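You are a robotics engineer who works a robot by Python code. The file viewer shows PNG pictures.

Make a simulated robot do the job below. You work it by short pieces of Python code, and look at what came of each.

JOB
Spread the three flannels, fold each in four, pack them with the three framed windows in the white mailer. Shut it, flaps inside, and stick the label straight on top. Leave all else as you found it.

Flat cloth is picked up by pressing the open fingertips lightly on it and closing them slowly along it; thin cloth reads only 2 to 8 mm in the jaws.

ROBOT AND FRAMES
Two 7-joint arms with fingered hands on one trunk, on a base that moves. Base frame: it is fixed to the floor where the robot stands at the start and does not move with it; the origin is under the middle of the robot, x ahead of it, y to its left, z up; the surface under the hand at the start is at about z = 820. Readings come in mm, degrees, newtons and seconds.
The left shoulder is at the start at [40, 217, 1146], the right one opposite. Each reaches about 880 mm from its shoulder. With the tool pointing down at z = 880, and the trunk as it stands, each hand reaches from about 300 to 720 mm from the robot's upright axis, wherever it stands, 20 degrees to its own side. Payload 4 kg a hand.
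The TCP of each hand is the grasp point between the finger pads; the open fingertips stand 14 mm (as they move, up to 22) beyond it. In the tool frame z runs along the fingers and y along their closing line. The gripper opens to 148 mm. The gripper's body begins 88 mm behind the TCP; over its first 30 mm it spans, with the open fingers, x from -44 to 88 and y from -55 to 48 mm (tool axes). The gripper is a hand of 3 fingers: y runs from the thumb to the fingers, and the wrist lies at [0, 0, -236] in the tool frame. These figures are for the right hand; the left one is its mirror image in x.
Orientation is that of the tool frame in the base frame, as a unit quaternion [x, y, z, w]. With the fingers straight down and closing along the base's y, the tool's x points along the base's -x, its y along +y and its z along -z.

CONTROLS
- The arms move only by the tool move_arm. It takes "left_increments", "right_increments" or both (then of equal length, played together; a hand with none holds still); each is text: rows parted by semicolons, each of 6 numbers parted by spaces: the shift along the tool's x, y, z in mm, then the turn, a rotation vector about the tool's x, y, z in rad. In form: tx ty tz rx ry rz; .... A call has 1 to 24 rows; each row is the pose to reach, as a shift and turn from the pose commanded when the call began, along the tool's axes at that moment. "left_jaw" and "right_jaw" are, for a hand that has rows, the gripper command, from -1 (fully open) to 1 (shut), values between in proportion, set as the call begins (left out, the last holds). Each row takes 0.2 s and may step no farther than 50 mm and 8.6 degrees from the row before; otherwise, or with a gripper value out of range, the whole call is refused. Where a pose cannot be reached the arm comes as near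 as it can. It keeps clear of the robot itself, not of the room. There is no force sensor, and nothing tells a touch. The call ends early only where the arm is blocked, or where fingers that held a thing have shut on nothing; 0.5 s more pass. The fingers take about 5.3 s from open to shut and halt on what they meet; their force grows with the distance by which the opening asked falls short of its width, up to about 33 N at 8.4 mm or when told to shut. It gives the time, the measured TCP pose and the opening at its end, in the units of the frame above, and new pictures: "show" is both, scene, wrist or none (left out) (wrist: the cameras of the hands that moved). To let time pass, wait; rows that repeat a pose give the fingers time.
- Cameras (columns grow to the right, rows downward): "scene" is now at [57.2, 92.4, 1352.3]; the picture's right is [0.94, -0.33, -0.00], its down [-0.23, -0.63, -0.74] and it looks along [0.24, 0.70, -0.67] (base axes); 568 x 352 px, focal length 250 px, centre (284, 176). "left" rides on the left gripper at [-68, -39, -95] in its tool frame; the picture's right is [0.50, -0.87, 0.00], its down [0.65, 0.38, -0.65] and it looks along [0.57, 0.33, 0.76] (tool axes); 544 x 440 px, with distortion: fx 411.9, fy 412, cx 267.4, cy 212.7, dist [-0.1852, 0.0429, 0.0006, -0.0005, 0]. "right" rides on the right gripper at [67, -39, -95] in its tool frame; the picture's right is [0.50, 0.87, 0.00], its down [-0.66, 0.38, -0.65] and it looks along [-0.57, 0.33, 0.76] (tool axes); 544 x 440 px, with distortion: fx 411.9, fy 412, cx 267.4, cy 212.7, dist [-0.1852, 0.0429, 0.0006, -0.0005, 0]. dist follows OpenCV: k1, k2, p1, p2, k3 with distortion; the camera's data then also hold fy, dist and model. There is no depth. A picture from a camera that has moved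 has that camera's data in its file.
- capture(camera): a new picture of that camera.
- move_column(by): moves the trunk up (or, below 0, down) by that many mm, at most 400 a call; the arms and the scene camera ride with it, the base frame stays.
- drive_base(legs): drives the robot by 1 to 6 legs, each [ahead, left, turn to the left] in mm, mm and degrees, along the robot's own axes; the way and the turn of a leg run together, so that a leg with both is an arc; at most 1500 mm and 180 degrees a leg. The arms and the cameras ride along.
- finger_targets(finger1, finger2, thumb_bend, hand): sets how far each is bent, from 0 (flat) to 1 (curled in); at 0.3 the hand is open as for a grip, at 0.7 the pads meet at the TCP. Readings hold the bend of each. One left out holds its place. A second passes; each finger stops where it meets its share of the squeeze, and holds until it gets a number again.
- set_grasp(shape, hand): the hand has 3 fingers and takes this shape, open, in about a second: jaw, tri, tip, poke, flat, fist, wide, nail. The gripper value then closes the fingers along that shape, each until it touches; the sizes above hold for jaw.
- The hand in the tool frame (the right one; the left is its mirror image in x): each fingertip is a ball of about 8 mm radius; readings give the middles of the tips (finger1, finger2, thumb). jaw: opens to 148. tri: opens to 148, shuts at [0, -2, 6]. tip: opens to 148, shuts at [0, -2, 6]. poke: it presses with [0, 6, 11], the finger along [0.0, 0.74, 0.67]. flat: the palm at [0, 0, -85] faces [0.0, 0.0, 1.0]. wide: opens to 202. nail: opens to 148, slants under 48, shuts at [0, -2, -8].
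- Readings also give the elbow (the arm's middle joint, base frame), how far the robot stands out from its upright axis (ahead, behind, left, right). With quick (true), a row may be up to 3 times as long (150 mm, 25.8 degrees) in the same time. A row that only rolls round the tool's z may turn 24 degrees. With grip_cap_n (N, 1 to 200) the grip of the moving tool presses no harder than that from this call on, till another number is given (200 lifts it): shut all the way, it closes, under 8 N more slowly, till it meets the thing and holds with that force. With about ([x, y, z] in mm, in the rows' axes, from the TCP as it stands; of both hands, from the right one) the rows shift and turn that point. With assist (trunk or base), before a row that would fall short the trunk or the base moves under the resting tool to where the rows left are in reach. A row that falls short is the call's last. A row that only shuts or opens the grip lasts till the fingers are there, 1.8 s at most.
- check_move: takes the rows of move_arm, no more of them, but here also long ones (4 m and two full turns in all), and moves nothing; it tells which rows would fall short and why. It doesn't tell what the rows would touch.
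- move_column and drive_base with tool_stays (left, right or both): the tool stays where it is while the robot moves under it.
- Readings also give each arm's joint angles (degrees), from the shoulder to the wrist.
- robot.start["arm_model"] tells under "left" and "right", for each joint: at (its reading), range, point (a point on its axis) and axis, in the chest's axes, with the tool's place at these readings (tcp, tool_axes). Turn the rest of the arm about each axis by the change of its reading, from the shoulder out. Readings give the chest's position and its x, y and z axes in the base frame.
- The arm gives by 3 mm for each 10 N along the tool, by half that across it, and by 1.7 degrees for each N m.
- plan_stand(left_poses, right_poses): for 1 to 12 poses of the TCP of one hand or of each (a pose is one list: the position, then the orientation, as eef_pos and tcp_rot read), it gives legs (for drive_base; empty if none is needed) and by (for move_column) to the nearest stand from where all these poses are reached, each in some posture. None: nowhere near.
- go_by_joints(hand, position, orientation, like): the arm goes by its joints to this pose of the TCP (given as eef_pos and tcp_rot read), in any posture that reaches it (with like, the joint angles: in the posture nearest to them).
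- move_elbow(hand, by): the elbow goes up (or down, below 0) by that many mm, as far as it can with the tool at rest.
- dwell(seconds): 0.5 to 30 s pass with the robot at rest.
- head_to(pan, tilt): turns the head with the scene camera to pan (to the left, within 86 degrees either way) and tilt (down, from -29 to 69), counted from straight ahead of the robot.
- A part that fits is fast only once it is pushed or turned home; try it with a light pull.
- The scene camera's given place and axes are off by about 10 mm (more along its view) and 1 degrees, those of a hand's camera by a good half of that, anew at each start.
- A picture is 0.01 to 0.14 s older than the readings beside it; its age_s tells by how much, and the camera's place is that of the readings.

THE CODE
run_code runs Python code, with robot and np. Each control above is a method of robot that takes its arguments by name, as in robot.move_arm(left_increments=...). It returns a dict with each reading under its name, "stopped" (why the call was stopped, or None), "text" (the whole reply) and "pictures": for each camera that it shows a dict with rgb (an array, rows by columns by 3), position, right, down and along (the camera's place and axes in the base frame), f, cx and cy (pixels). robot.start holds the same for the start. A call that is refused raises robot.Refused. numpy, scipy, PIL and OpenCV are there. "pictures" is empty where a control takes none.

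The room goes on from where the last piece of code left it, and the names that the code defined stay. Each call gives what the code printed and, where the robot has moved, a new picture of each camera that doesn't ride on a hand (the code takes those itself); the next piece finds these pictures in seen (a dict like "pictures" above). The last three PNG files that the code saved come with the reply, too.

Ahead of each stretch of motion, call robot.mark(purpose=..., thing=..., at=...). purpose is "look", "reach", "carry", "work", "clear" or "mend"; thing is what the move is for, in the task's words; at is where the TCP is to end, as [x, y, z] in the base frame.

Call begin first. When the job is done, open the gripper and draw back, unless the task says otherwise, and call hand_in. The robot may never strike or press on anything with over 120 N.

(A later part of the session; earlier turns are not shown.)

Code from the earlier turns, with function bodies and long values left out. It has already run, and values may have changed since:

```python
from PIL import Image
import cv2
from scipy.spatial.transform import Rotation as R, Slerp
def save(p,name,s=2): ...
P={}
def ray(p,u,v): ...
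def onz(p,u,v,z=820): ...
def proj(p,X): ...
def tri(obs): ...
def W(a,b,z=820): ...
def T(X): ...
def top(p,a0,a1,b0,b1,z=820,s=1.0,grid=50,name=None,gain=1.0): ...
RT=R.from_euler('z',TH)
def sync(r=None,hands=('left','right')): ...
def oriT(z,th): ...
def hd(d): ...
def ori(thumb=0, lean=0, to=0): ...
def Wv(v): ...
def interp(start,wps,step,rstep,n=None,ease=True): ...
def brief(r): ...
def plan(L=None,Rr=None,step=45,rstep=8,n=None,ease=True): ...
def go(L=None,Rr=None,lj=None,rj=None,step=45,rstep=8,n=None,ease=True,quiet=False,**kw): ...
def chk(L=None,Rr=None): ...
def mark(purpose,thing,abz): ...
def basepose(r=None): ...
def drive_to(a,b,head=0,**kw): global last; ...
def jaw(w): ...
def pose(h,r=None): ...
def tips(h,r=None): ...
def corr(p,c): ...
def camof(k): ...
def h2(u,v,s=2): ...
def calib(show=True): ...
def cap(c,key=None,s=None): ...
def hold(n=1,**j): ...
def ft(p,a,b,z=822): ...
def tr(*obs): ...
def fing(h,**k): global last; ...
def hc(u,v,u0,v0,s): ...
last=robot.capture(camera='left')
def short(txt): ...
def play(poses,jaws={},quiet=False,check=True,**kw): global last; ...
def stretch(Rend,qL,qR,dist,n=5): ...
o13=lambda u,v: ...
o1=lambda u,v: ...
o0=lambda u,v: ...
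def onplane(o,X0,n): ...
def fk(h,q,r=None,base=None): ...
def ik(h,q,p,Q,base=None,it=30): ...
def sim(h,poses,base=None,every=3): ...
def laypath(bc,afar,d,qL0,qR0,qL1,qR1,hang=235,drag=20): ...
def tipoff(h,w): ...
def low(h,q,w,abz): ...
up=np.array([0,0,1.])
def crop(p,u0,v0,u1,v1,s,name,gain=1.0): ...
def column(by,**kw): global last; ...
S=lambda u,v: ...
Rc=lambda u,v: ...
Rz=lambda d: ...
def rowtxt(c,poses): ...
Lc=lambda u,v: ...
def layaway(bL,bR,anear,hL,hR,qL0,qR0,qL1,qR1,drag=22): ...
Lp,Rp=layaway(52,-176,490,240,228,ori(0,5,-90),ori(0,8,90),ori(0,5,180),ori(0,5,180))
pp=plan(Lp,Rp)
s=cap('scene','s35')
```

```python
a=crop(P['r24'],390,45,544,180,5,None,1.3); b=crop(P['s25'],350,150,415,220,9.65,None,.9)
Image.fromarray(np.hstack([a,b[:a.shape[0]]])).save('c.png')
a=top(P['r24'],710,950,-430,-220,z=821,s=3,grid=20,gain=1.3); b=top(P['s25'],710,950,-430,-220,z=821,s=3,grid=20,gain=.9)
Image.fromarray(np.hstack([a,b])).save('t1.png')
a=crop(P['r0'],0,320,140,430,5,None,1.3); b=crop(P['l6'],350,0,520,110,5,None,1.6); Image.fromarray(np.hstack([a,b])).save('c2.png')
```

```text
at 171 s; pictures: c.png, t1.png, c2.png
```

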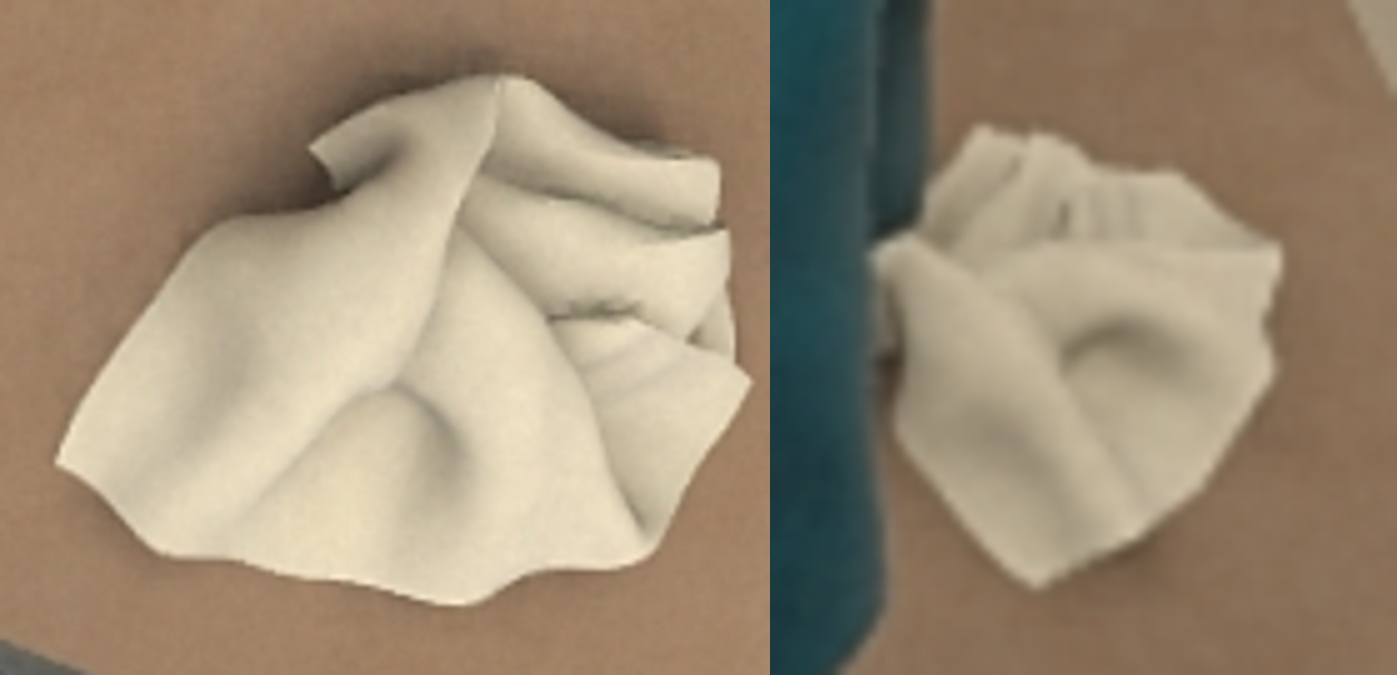

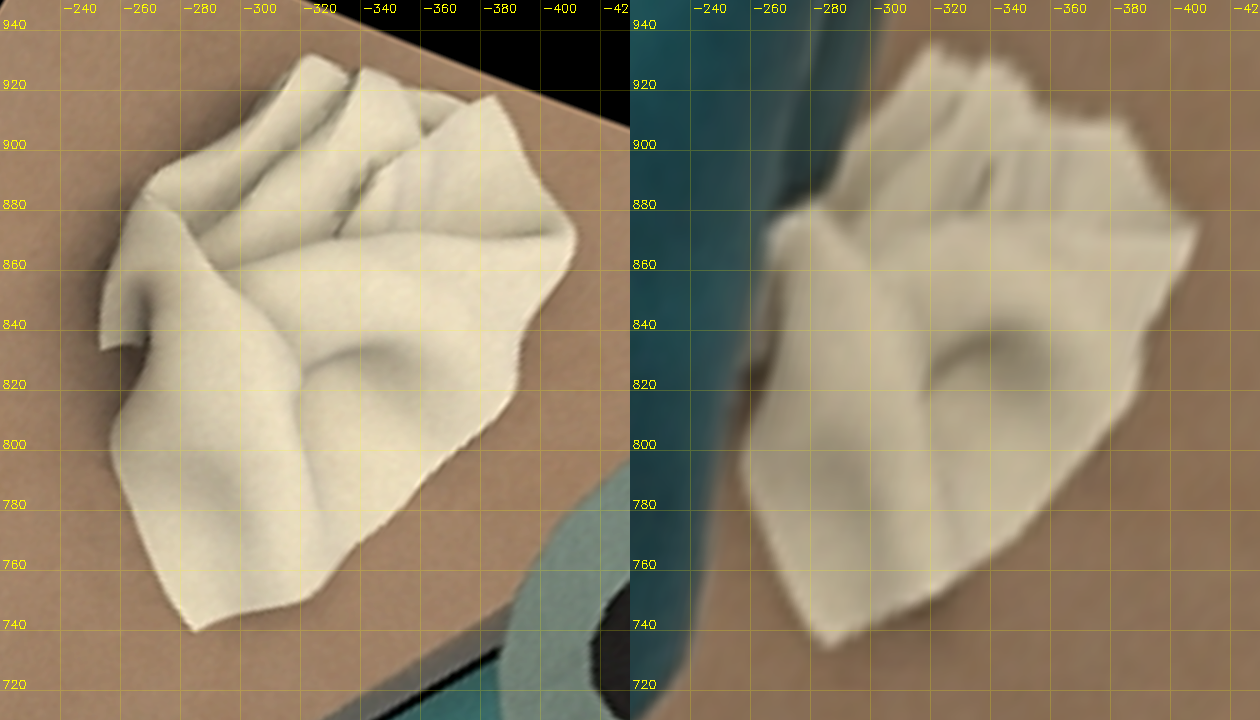

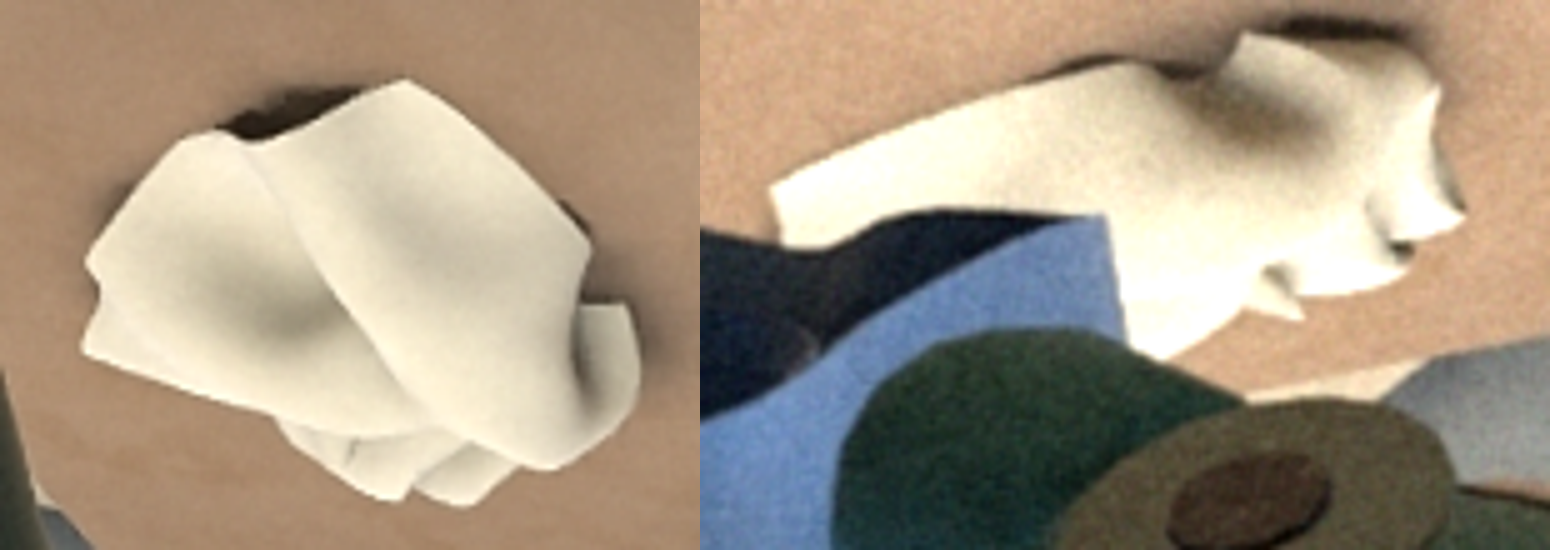

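```python
R24=lambda u,v:(P['r24'],*hc(u,v,390,45,5)); S25=lambda u,v:(P['s25'],*hc(u-770,v,350,150,9.65)); R0=lambda u,v:(P['r0'],*hc(u,v,0,320,5)); L6=lambda u,v:(P['l6'],*hc(u-700,v,350,0,5))
print('A');tr(R24(55,462),R0(408,79),L6(770,187),S25(1036,592))
print('arch');tr(R24(165,555),R0(262,143),L6(782,248))
print('foot');tr(R24(290,577),R0(195,135))
print('k');tr(R24(470,605),R0(84,263))
print('k2');tr(R24(650,555),R0(82,350),S25(1282,248))
print('B');tr(R24(753,381),L6(1303,320),S25(1175,172)); tr(R24(753,381),L6(1303,320)); tr(R24(753,381),R0(275,417))
print('Bn');tr(R24(640,320),L6(1275,267))
print('left');tr(R24(215,225),R0(591,243),L6(1130,62))
```

```text
A
[ 739.9 -287.3  817.6] [[0.2, 0.9], [1.0, -0.7], [-3.0, -0.2], [-0.4, -1.2]]
arch
[ 754.9 -321.6  822.6] [[1.4, -2.6], [2.3, -5.0], [-0.2, 6.2]]
foot
[ 779.4 -352.5  815.9] [[-0.5, -1.2], [-1.5, 0.3]]
k
[ 814.5 -383.9  833.4] [[0.3, 0.7], [0.9, -0.2]]
k2
[ 864.8 -403.3  833. ] [[-0.9, 0.7], [1.2, -0.8], [0.3, -0.7]]
B
[ 910.7 -375.7  833. ] [[-1.0, 0.3], [-6.7, -0.9], [-1.3, -2.6]]
[ 911.5 -370.1  839. ] [[1.0, -2.3], [-2.3, 1.1]]
[ 914.8 -373.9  827.6] [[-1.6, -3.5], [-3.7, 1.0]]
Bn
[ 888.1 -338.8  835.5] [[0.2, -0.4], [-0.4, 0.2]]
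left
[ 806.6 -257.7  819.8] [[1.9, -0.7], [1.6, 1.3], [-4.3, -0.2]]
at 171 s; pictures: none, as the robot has not moved
```

```python
tr((P['r1'],*h2(708,648)),(P['l1'],*h2(318,380,1.5)))
im=[]
for k in ['r1','l1','r12']:
    p=P[k]; o=np.clip(p['rgb']*2.,0,255).astype(np.uint8); o=cv2.resize(o,None,fx=1.2,fy=1.2)
    for fa,col in ((100,(255,0,0)),(130,(0,255,0)),(160,(0,128,255))):
        for z in (820,):
            uv=proj(p,np.array([W(178+fa,-19+y,z) for y in np.linspace(-120,120,13)]))*1.2
            for u,v in uv: cv2.circle(o,(int(u),int(v)),2,col,-1)
    im.append(o)
Image.fromarray(np.hstack(im)).save('c.png')
```

```text
[247.1 -10.  686.4] [[-8.6, -7.4], [-7.4, 9.9]]
at 171 s; pictures: c.png
```

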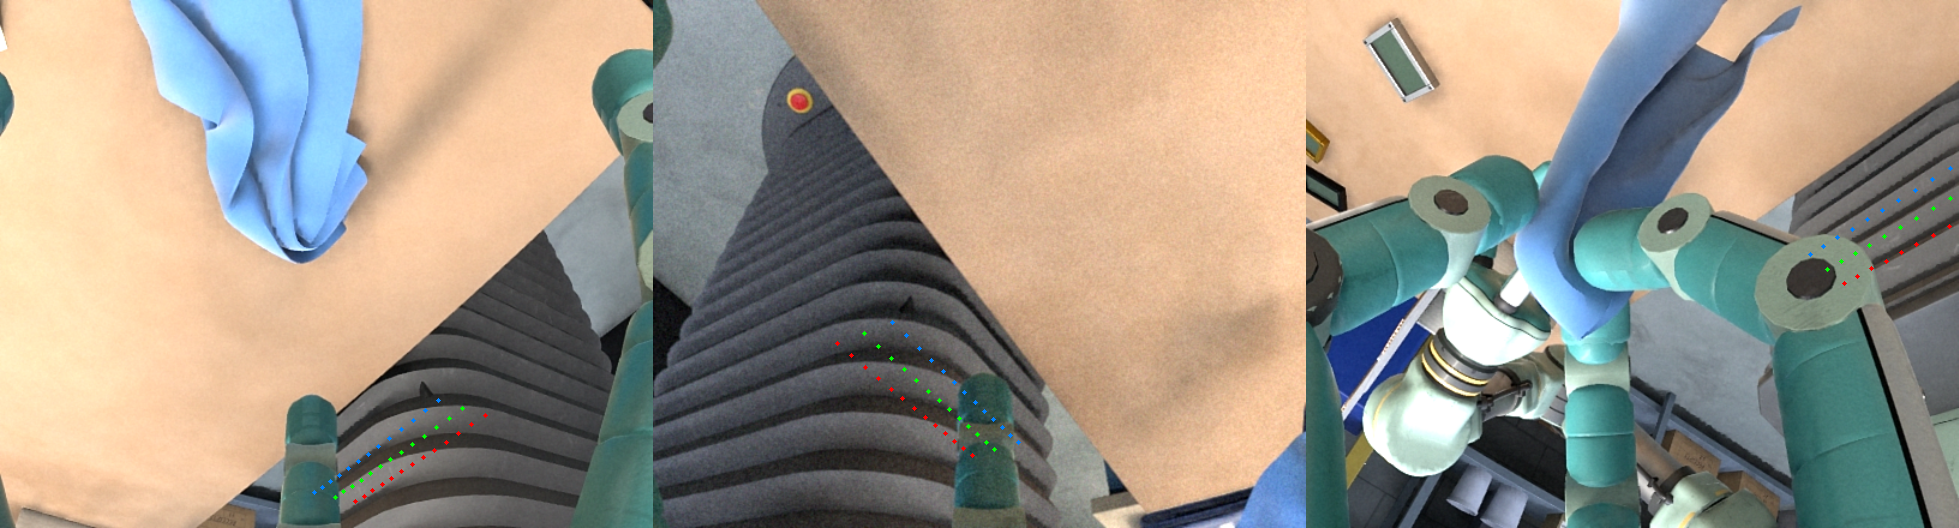

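```python
o1_,d1_=ray(P['r1'],*h2(708,648)); o2_,d2_=ray(P['l1'],*h2(318,380,1.5)); o1_,d1_,o2_,d2_=map(T,(o1_,d1_,o2_,d2_))
o2_[1]=-38-o2_[1]; d2_[1]*=-1
t=np.linalg.lstsq(np.stack([d1_,-d2_],1),o2_-o1_,rcond=None)[0]; print(o1_+t[0]*d1_,o2_+t[1]*d2_)
# silhouette rays of the column: heading and offset from the robot's axis
for k,uv in (('r1',(1010,580)),('l1',(515*2/1.5,560*2/1.5)),('l1',(100*2/1.5,330*2/1.5))):
    o,d=map(T,ray(P[k],*h2(*uv))); n=np.array([-d[1],d[0]])/np.hypot(d[0],d[1]); print(k,n.round(2),n@(o[:2]-[178,-19]))
```

```text
[ 362.54090682 -148.41782715  819.53690257] [ 360.92407215 -150.4901424   818.93602324]
r1 [-0.39 -0.92] 203.03852606627788
l1 [ 0.95 -0.31] 240.85521063979118
l1 [ 0.4  -0.92] -180.16102706441984
at 171 s; pictures: none, as the robot has not moved
```

```python
mark('reach','corner of the cream flannel',[780,-200,915])
drive_to(178,-250)
column(-110,tool_stays='both')
s=cap('scene','s36'); crop(s,270,110,390,210,8,'c.png',1.0); cap('right','r36',1.5); cap('left','l29',1.5);
```

```text
t=174.0 stop=None
 l abz=[ 779.2 -197.   915. ] err=[0. 0. 0.] z=[-0.09 -0.   -1.  ] th=[ 1.   -0.01 -0.09] w=67.3 bend=[0.52, 0.52, 0.52] j=[  82    9  -93   54 -122  102   13] elb=[ 580.  -19. 1195.]
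 r abz=[ 781.8 -436.5  915.9] err=[0. 0. 0.] z=[-0.09  0.   -1.  ] th=[ 1.   -0.   -0.09] w=70.2 bend=[0.51, 0.51, 0.51] j=[  92   19 -116   60  -97   87   11] elb=[ 569. -571. 1247.]
(array([ 176.81799388, -256.19626664]), -0.3000000000000007) [690.0, 280.0, 310.0, 390.0]
t=176.3 stop=None
 l abz=[ 779.  -196.5  916.4] err=[0. 0. 0.] z=[-0.08 -0.   -1.  ] th=[ 1.   -0.01 -0.08] w=67.3 bend=[0.52, 0.52, 0.52] j=[  94   10  -94   57 -118  112   10] elb=[ 583.  -11. 1158.]
 r abz=[ 781.5 -436.2  917.3] err=[0. 0. 0.] z=[-0.09  0.   -1.  ] th=[ 1.   -0.   -0.09] w=70.2 bend=[0.51, 0.51, 0.51] j=[ 104   20 -116   63  -95   97    7] elb=[ 561. -578. 1206.]
[-307.0, 199.0] None
at 176 s; pictures: scene, c.png, right.png, left.png
```

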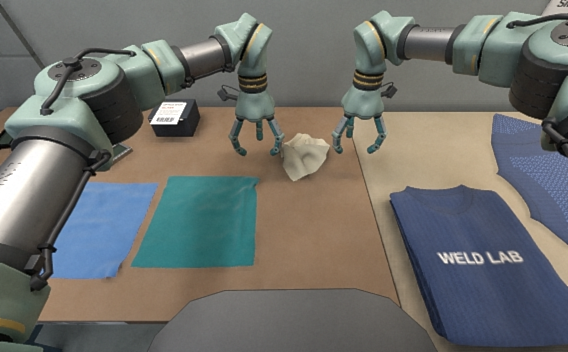

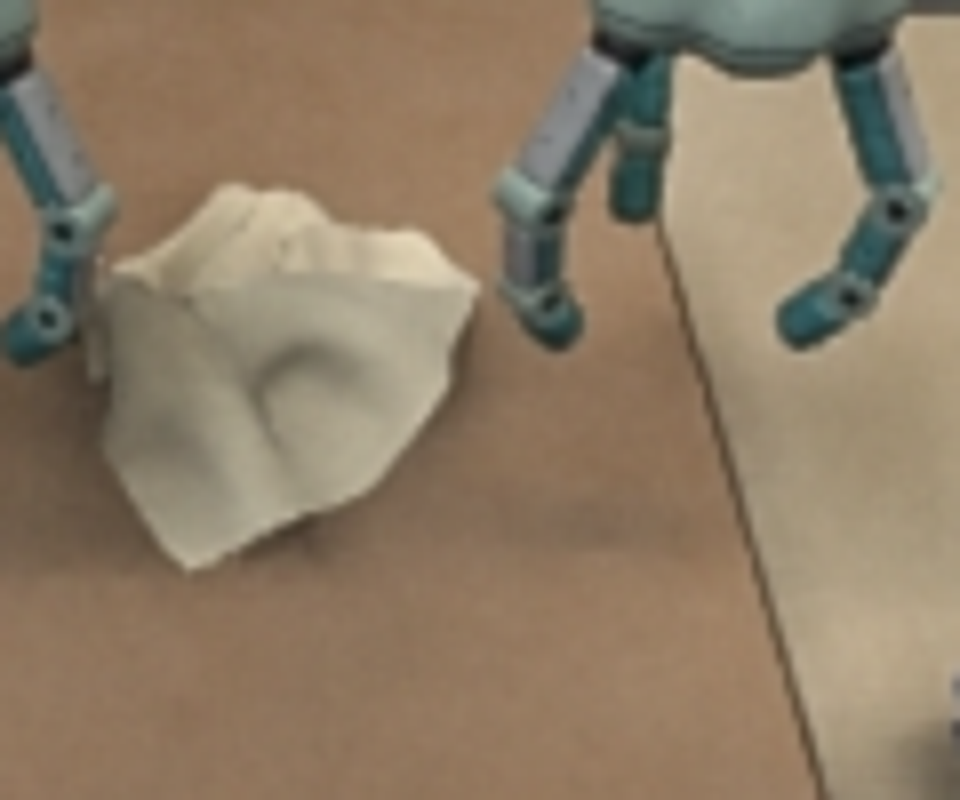

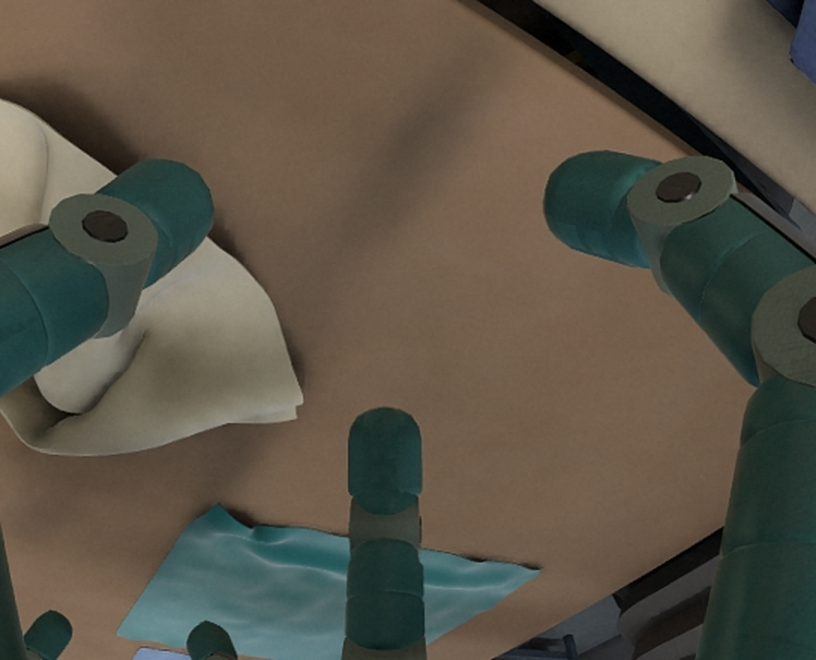

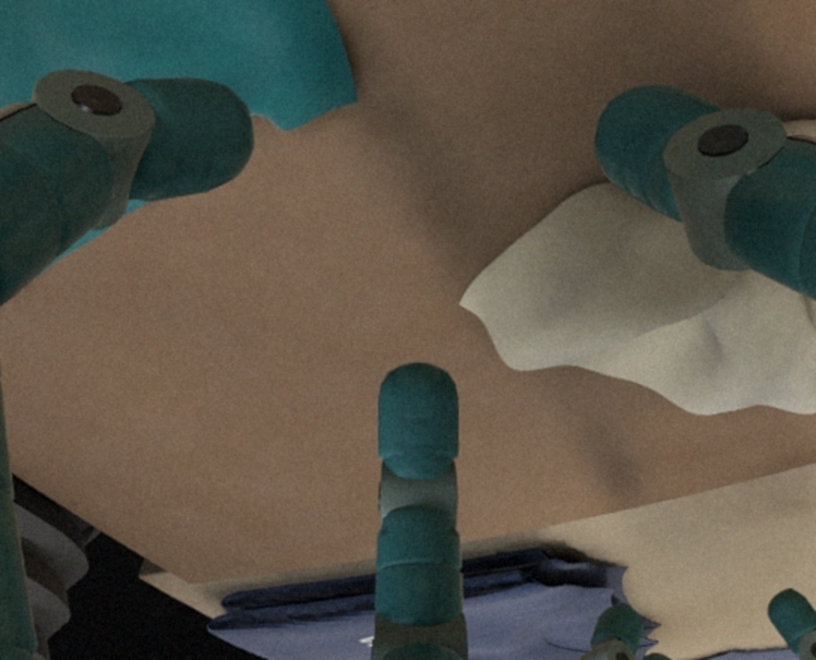

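```python
Rc=lambda u,v:(P['r36'],*h2(u,v,1.5)); Lc=lambda u,v:(P['l29'],*h2(u,v,1.5)); S=lambda u,v:(P['s36'],*hc(u,v,270,110,8))
A=tr(Rc(297,419),Lc(459,303),S(191,573)); tr(Rc(303,400),Lc(508,367),S(285,525)); tr(Rc(262,283),Lc(575,368),S(362,497))
def epi(o1,o2list):
    o,d=ray(*o1)
    for z in (820,825,830,835,840,845): X=o+d*(z-o[2])/d[2]; print(z,T(X).round(),[(proj(p,X)*s).round() for p,s in o2list])
epi(Lc(508,367),[(P['r36'],1.5)]); epi(Lc(575,368),[(P['r36'],1.5)]); epi(Lc(480,322),[(P['r36'],1.5)])
```

```text
[ 739.1 -286.7  819.5] [[2.0, -2.4], [-1.4, 0.1], [-0.5, -0.8]]
[ 747.4 -316.9  833.2] [[3.5, -3.1], [0.5, 1.2], [-1.0, -0.7]]
[ 774.7 -349.5  813.4] [[11.4, 5.9], [11.0, -4.6], [-0.2, 0.1]]
820 [ 742. -330.  820.] [array([331., 357.])]
825 [ 744. -324.  825.] [array([322., 372.])]
830 [ 746. -319.  830.] [array([313., 387.])]
835 [ 748. -314.  835.] [array([303., 402.])]
840 [ 750. -309.  840.] [array([294., 417.])]
845 [ 752. -304.  845.] [array([285., 432.])]
820 [ 768. -343.  820.] [array([287., 318.])]
825 [ 770. -338.  825.] [array([278., 335.])]
830 [ 771. -332.  830.] [array([270., 351.])]
835 [ 772. -326.  835.] [array([261., 368.])]
840 [ 773. -321.  840.] [array([252., 385.])]
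845 [ 775. -315.  845.] [array([243., 402.])]
820 [ 743. -300.  820.] [array([303., 398.])]
825 [ 745. -295.  825.] [array([295., 411.])]
830 [ 747. -291.  830.] [array([287., 424.])]
835 [ 749. -286.  835.] [array([279., 437.])]
840 [ 751. -282.  840.] [array([271., 450.])]
845 [ 753. -278.  845.] [array([263., 463.])]
at 176 s; pictures: none, as the robot has not moved
```

```python
w=36; ql=ori(-40,28,20)
def tipat(h,q,w,i,abz): return np.array(abz,float)-(RT.inv()*q).apply(tipoff(h,w)[i])
m0=np.array([748,-314,829.5]); e=hd(18)
g0=tipat('left',ql,w,1,m0-24*e); g1=tipat('left',ql,w,1,m0+9*e); print(g0,g1,[(g1+o).round() for o in (RT.inv()*ql).apply(tipoff('left',w))])
mark('reach','corner of the cream flannel',g1)
go([(g0+[0,10,55],ql,35),(g0+12*up,None,22),(g0,None,8)],[([800,-490,935],None)],lj=jaw(w))
print([T(t).round(1) for t in tips('left')])
s=cap('scene','s37'); crop(s,250,120,370,210,8,'c.png',1.0); cap('right','r37',1.5); cap('left','l30',1.5);
```

```text
[ 744.51435368 -314.37768726  847.23840827] [ 775.89921871 -304.18012645  847.23840827] [array([ 782., -278.,  848.]), array([ 757., -311.,  830.]), array([ 797., -321.,  848.])]
t=179.6 stop=None
 l abz=[ 744.3 -314.8  846.6] err=[-0.2 -0.4 -0.6] z=[ 0.44  0.16 -0.88] th=[ 0.71 -0.66  0.23] w=34.8 bend=[0.61, 0.61, 0.61] j=[  90   -2 -106   82 -145   99   20] elb=[ 581.  -88. 1136.]
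 r abz=[ 800.2 -490.7  934. ] err=[ 0.2 -0.7 -1. ] z=[-0.09  0.   -1.  ] th=[ 1.   -0.   -0.09] w=70.2 bend=[0.51, 0.51, 0.51] j=[ 104   22 -119   55  -95  101   -4] elb=[ 557. -589. 1213.]
[array([ 749.6, -289.2,  846.8]), array([ 725.1, -321.5,  829.5]), array([ 765.8, -330.6,  847.3])]
at 180 s; pictures: scene, c.png, right.png, left.png
```

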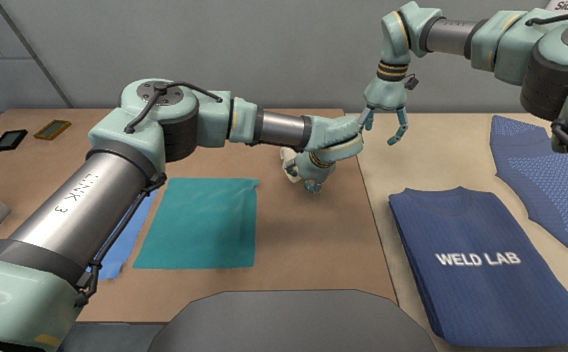

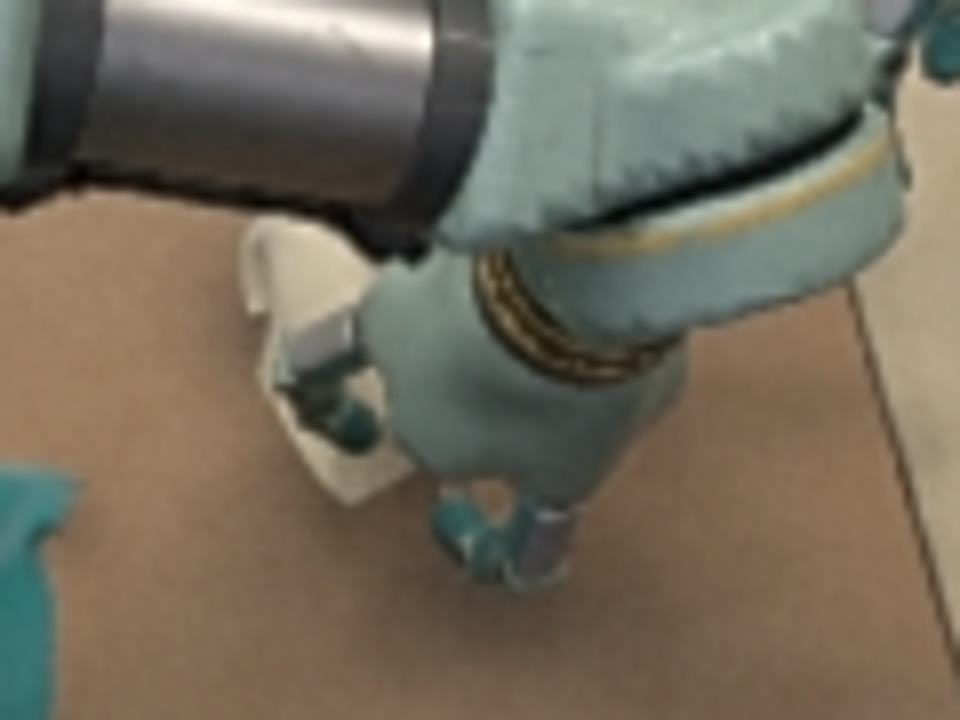

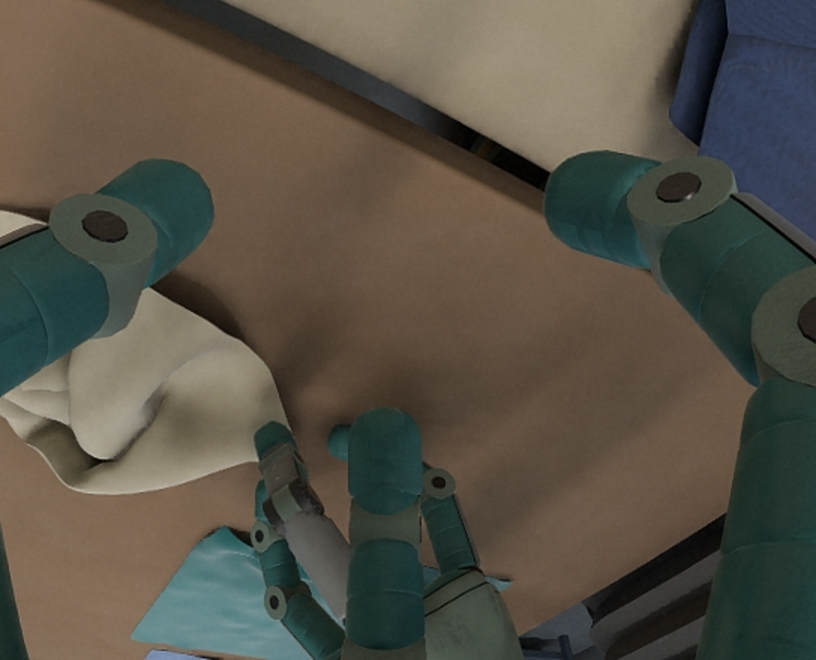

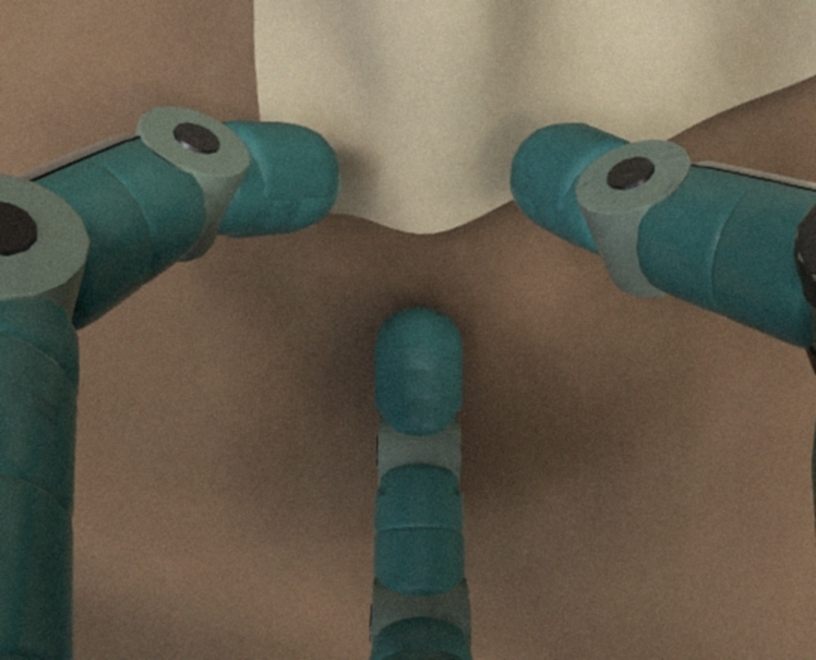

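```python
g1=tipat('left',ql,w,1,m0+7*e+[0,1,0.3])
go([(g1,None,8)],quiet=True); a=cap('left','l31')['rgb']
Image.fromarray(a).resize((816,660),Image.BICUBIC).save('c.png')
```

```text
at 181 s; pictures: scene, c.png
```

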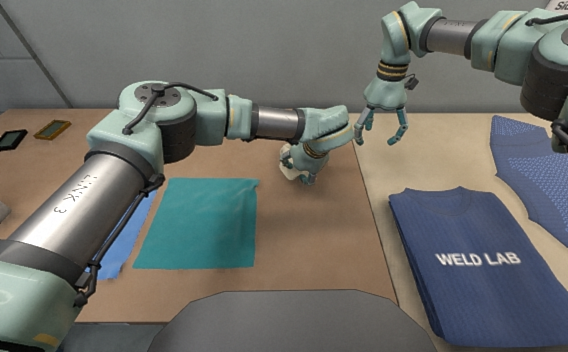

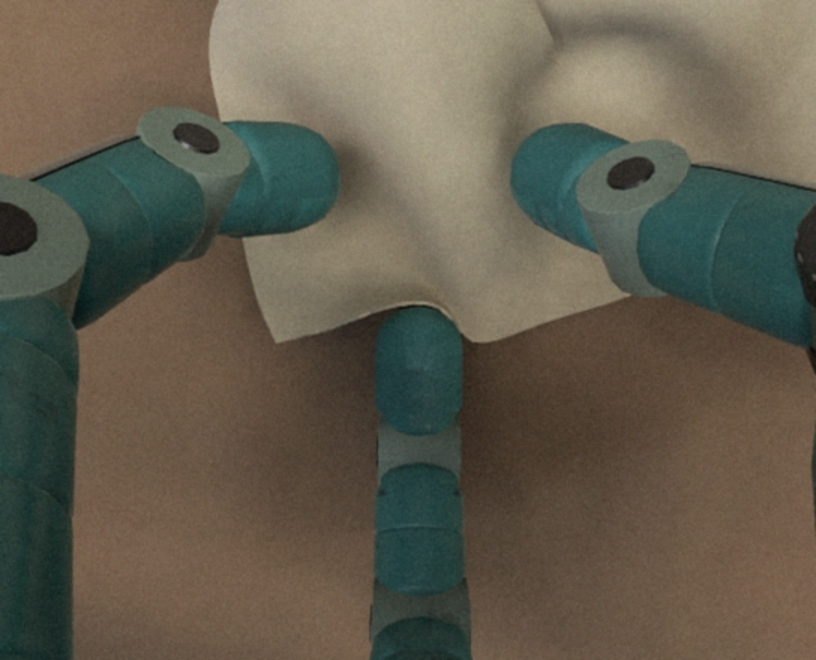

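```python
crop(P['l31'],170,130,390,270,5,'c.png',1.5); p=cap('right','r38'); crop(p,100,220,300,380,5,'c2.png',1.6);
```

```text
at 181 s; pictures: c.png, c2.png
```

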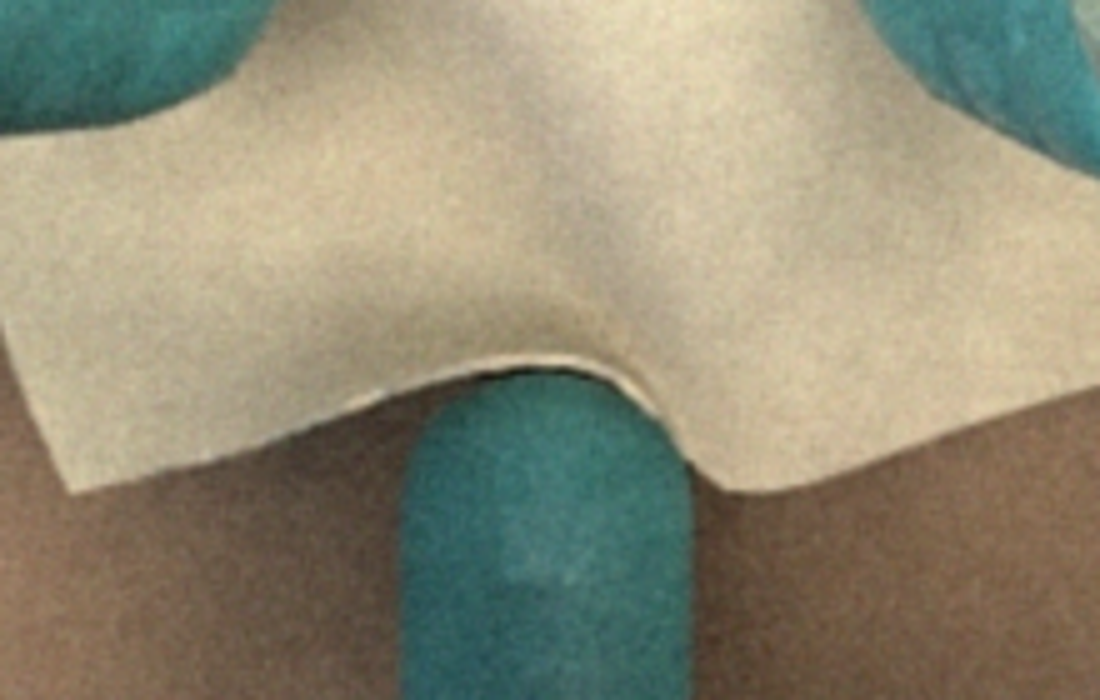

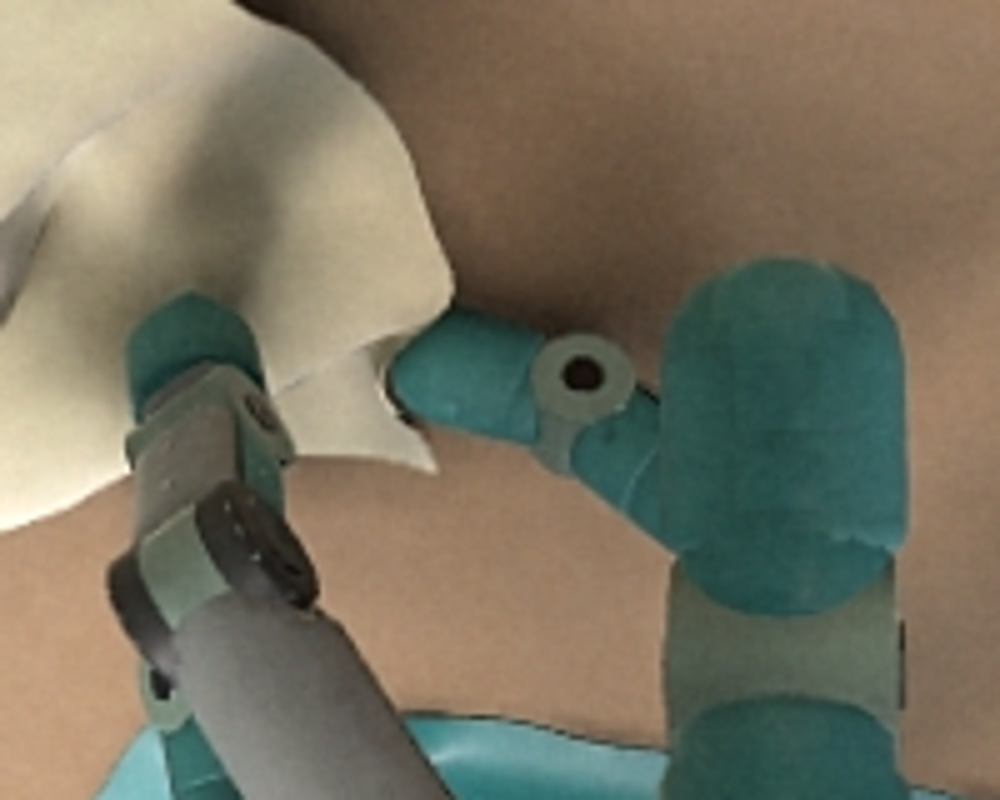

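```python
Lc=lambda u,v:(P['l31'],*hc(u,v,170,130,5)); Rc=lambda u,v:(P['r38'],*hc(u,v,100,220,5))
tr(Lc(70,494),Rc(438,473)); tr(Lc(745,494),Rc(455,295)); tr(Lc(545,358),Rc(383,375)); tr(Lc(630,390),Rc(390,340)); print([T(t).round(1) for t in tips('left')])
```

```text
[ 744.4 -283.4  830.5] [[0.8, -3.4], [1.2, 0.5]]
[ 757.6 -323.8  826.1] [[0.5, -2.7], [1.1, 0.4]]
[ 762.8 -308.   832.1] [[0.6, -3.4], [1.3, 0.4]]
[ 763.1 -313.7  829.7] [[1.2, -5.9], [2.3, 0.8]]
[array([ 778.4, -278.7,  846.7]), array([ 753.9, -311. ,  829.4]), array([ 794.6, -320.2,  847.1])]
at 181 s; pictures: none, as the robot has not moved
```

```python
t2=np.array([754.5,-311,828.6]); ql2=ori(-40,0,20)
mark('work','pinch the corner of the cream flannel',tipat('left',ql2,w,1,t2))
qs=[ori(-40,l,20) for l in (22,15,8,3,0)]
play({'left':[(Wv(tipat('left',q,w,1,t2-[0,0,0.2*i])),q) for i,q in enumerate(qs)]},quiet=True)
print([T(t).round(1) for t in tips('left')]); a=crop(cap('left','l32'),120,20,440,300,2,None,1.4)
hold(1,lj=1); print(last['left_fingertips']); b=crop(cap('left','l33'),120,20,440,300,2,None,1.4)
Image.fromarray(np.hstack([a,b])).save('c.png'); p=cap('right','r39'); crop(p,60,180,300,380,4,'c2.png',1.6);
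```

```text
[array([ 783.8, -277.1,  829.2]), array([ 755.1, -311.5,  829. ]), array([ 799.2, -318.9,  829.2])]
t=184.7 stop=None
 l abz=[ 778.7 -304.9  835.9] err=[-0.7 -3.   2.1] z=[-0.01 -0.01 -1.  ] th=[ 0.77 -0.64 -0.  ] w=2.6 bend=[0.71, 0.69, 0.7] j=[  86   -5  -97   45 -118   98  -19] elb=[ 578. -107. 1112.]
 r abz=[ 799.8 -491.1  934. ] err=[-0.2 -1.1 -1. ] z=[-0.09  0.   -1.  ] th=[ 1.   -0.   -0.09] w=70.2 bend=[0.51, 0.51, 0.51] j=[ 104   22 -119   55  -95  101   -4] elb=[ 557. -589. 1213.]
[[-8.2, 4.3, 0.2], [6.3, 6.6, 6.1], [-0.1, -4.6, 6.0]]
at 185 s; pictures: scene, c.png, c2.png
```

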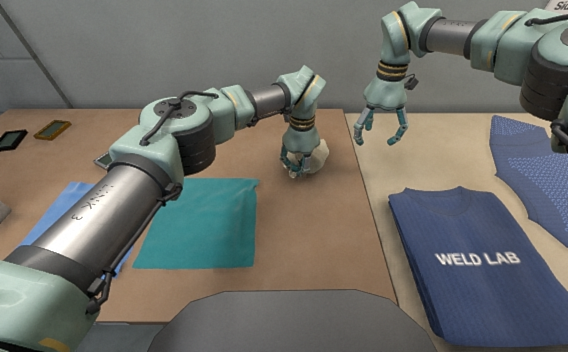

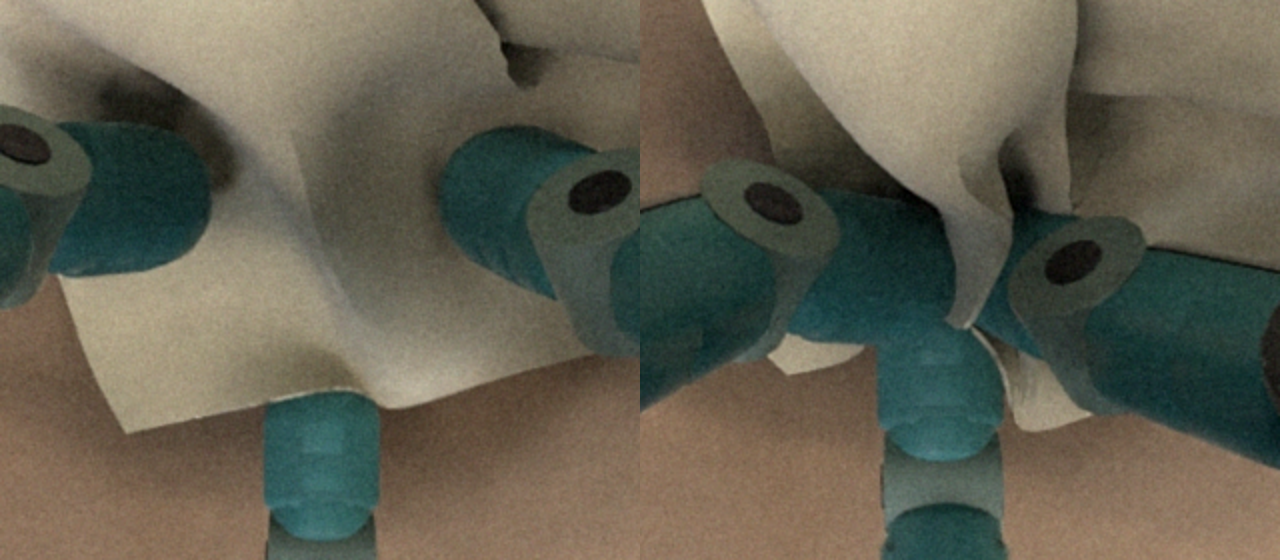

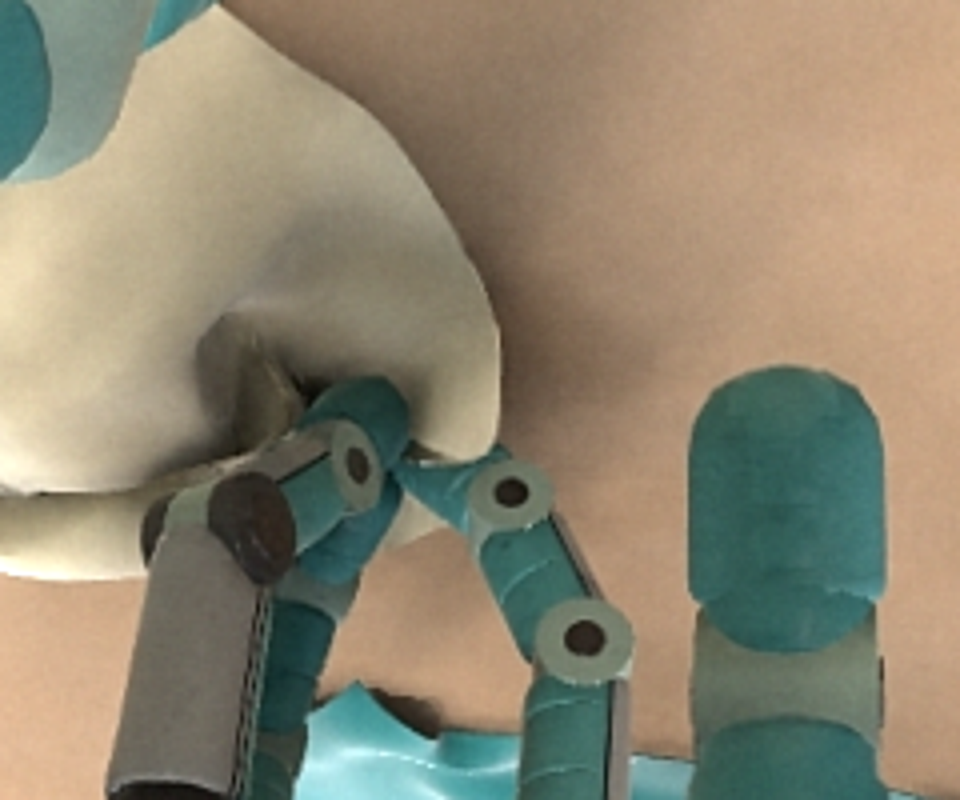

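```python
mark('carry','cream flannel by its corner',[625,-285,890])
go([([772,-303,855],None,12),([625,-285,890],ori(-40,0,0),24)],[([815,-450,925],ori(0,0,0))],rj=jaw(46))
s=cap('scene','s38'); crop(s,250,120,390,230,7,'c.png',1.0); cap('right','r40',1.5); cap('left','l34',1.5);
```

```text
t=188.0 stop=None
 l abz=[ 624.7 -285.6  889.5] err=[-0.3 -0.6 -0.5] z=[-0.  0. -1.] th=[ 0.77 -0.64 -0.  ] w=2.6 bend=[0.71, 0.69, 0.7] j=[  90   10  -93   99 -124  105   16] elb=[ 583.   -8. 1143.]
 r abz=[ 815.2 -450.8  923.8] err=[ 0.2 -0.8 -1.2] z=[-0.  0. -1.] th=[ 1. -0. -0.] w=46.3 bend=[0.58, 0.58, 0.57] j=[ 102   20 -116   57  -96   94    4] elb=[ 563. -573. 1207.]
at 188 s; pictures: scene, c.png, right.png, left.png
```

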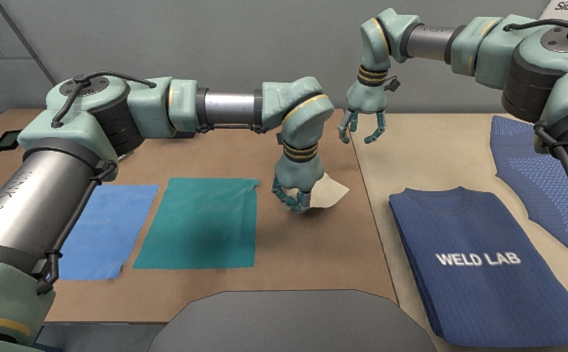

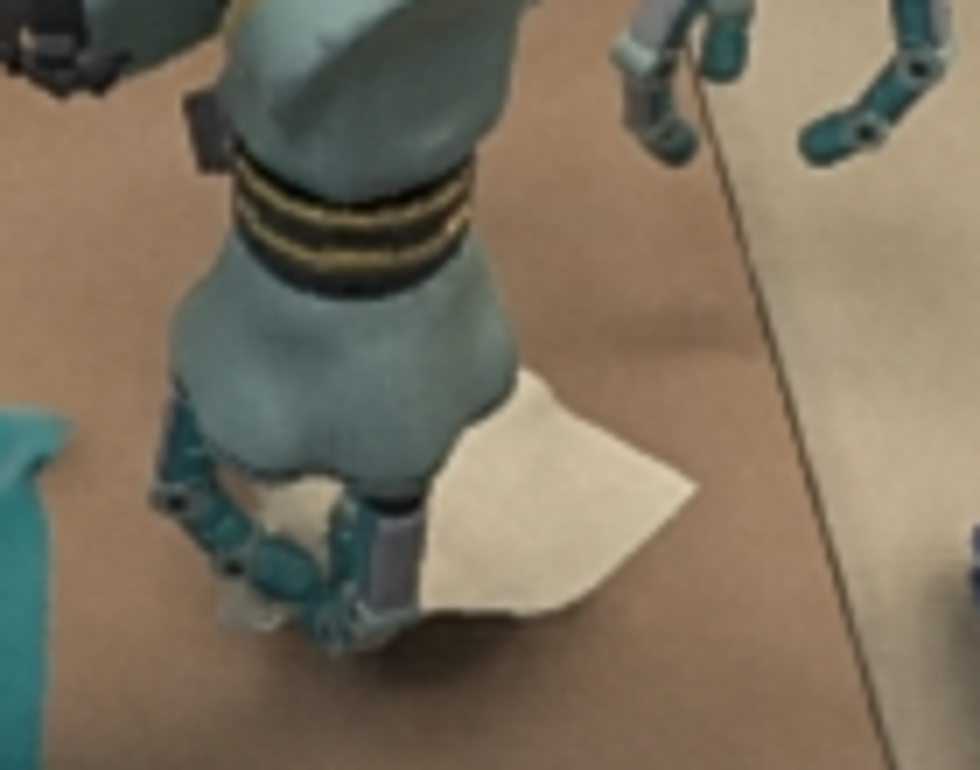

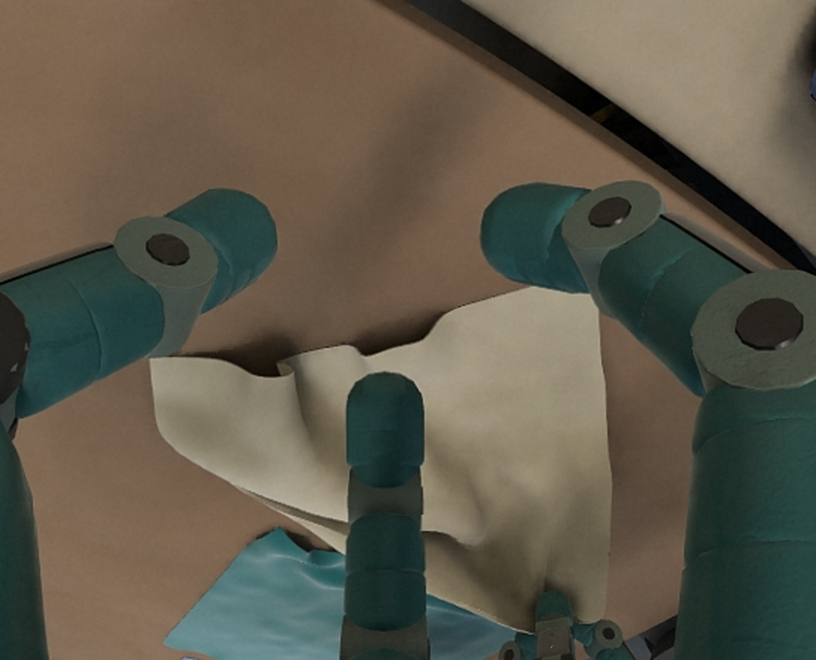

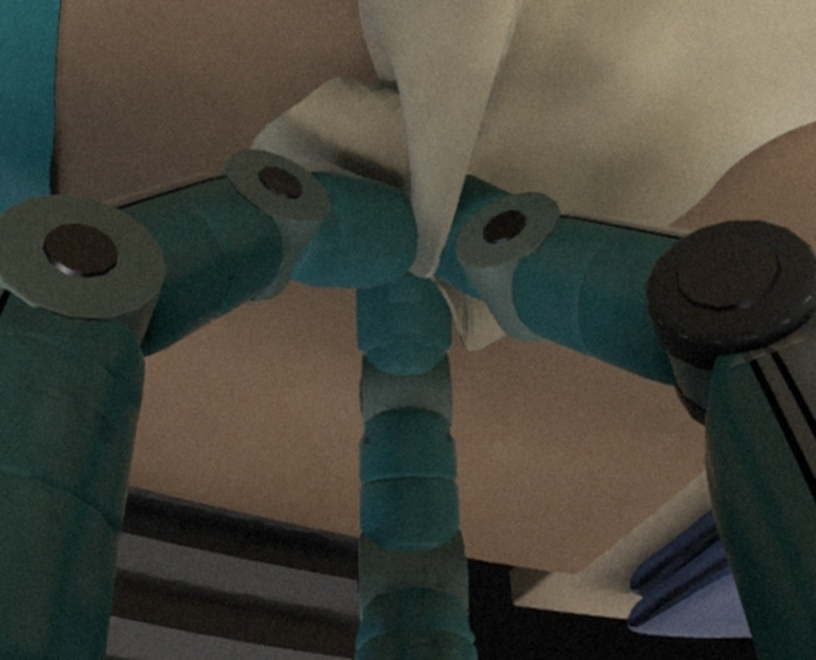

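```python
a=top(P['r40'],600,880,-460,-220,z=821,s=3,grid=20,gain=1.3); b=top(P['s38'],600,880,-460,-220,z=821,s=3,grid=20,gain=1.1)
Image.fromarray(np.hstack([a,b])).save('t1.png')
```

```text
at 188 s; pictures: t1.png
```

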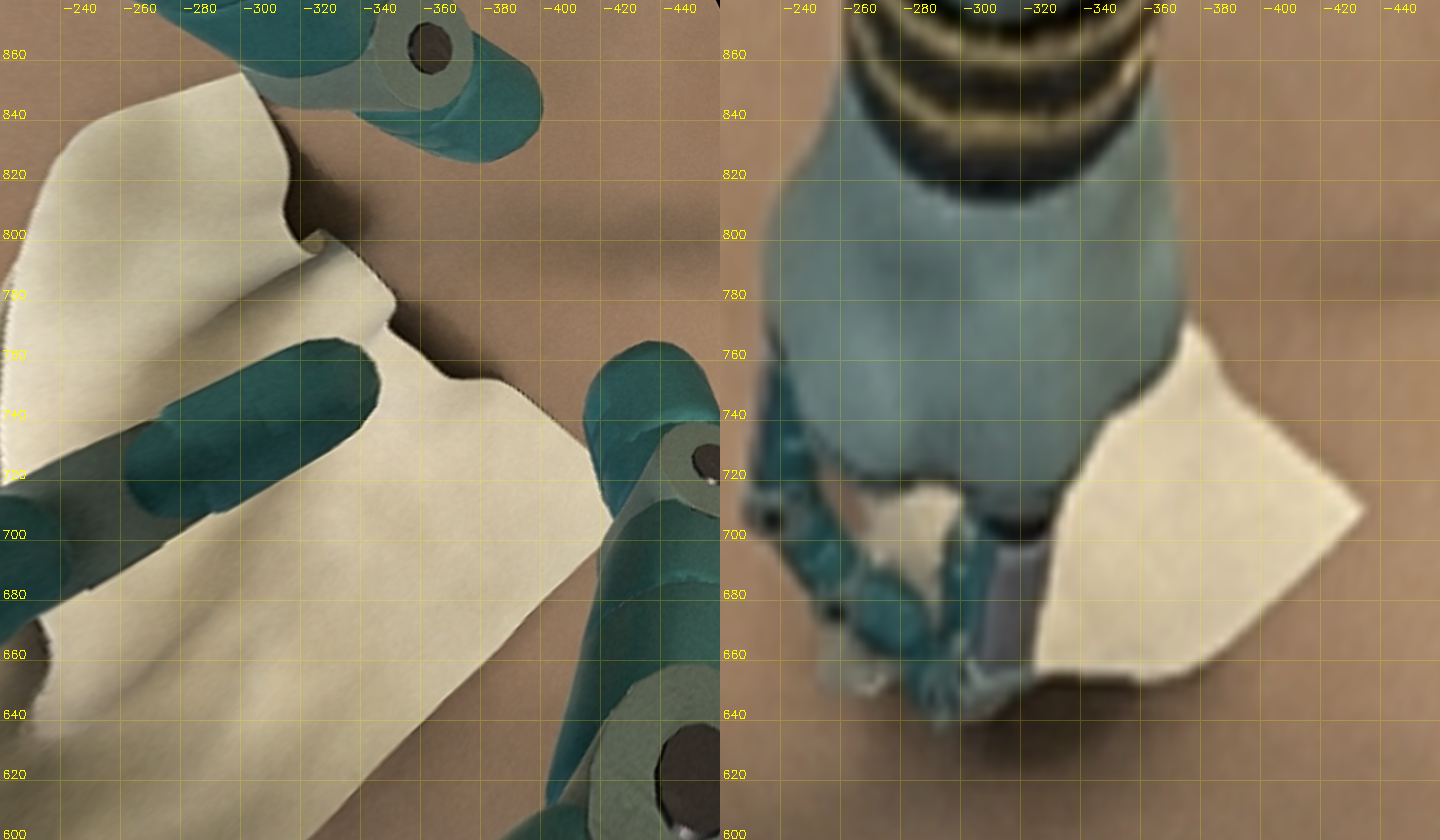

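```python
w=42; g=np.array([712,-434,0.])+(6+8.5+w/2)*hd(92); qr=ori(32)
mark('reach','second corner of the cream flannel',g+835*up)
go([([622,-280,888],ori(-40,18,-60))],[(g+[8,-10,875],qr,35),(g+848*up,None,18)],rj=jaw(w))
p=cap('right','r41'); im=top(p,660,780,-460,-340,z=821,s=6,grid=10,gain=1.3)
for t in tips('right'): t=T(t); cv2.circle(im,(int((-340-t[1])*6),int((780-t[0])*6)),6,(255,0,0),-1)
Image.fromarray(im).save('t1.png')
```

```text
t=190.6 stop=None
 l abz=[ 621.3 -280.4  887.4] err=[-0.7 -0.4 -0.6] z=[ 0.15 -0.27 -0.95] th=[ 0.74 -0.6   0.29] w=2.6 bend=[0.71, 0.69, 0.7] j=[  83   22  -87  115 -134   93   26] elb=[ 567.   62. 1103.]
 r abz=[ 711.8 -399.5  846.2] err=[ 1.  -1.  -1.8] z=[ 0. -0. -1.] th=[ 0.85  0.53 -0.  ] w=41.3 bend=[0.59, 0.59, 0.59] j=[  99   26 -116   90 -104   80    6] elb=[ 553. -610. 1185.]
at 191 s; pictures: scene, t1.png
```

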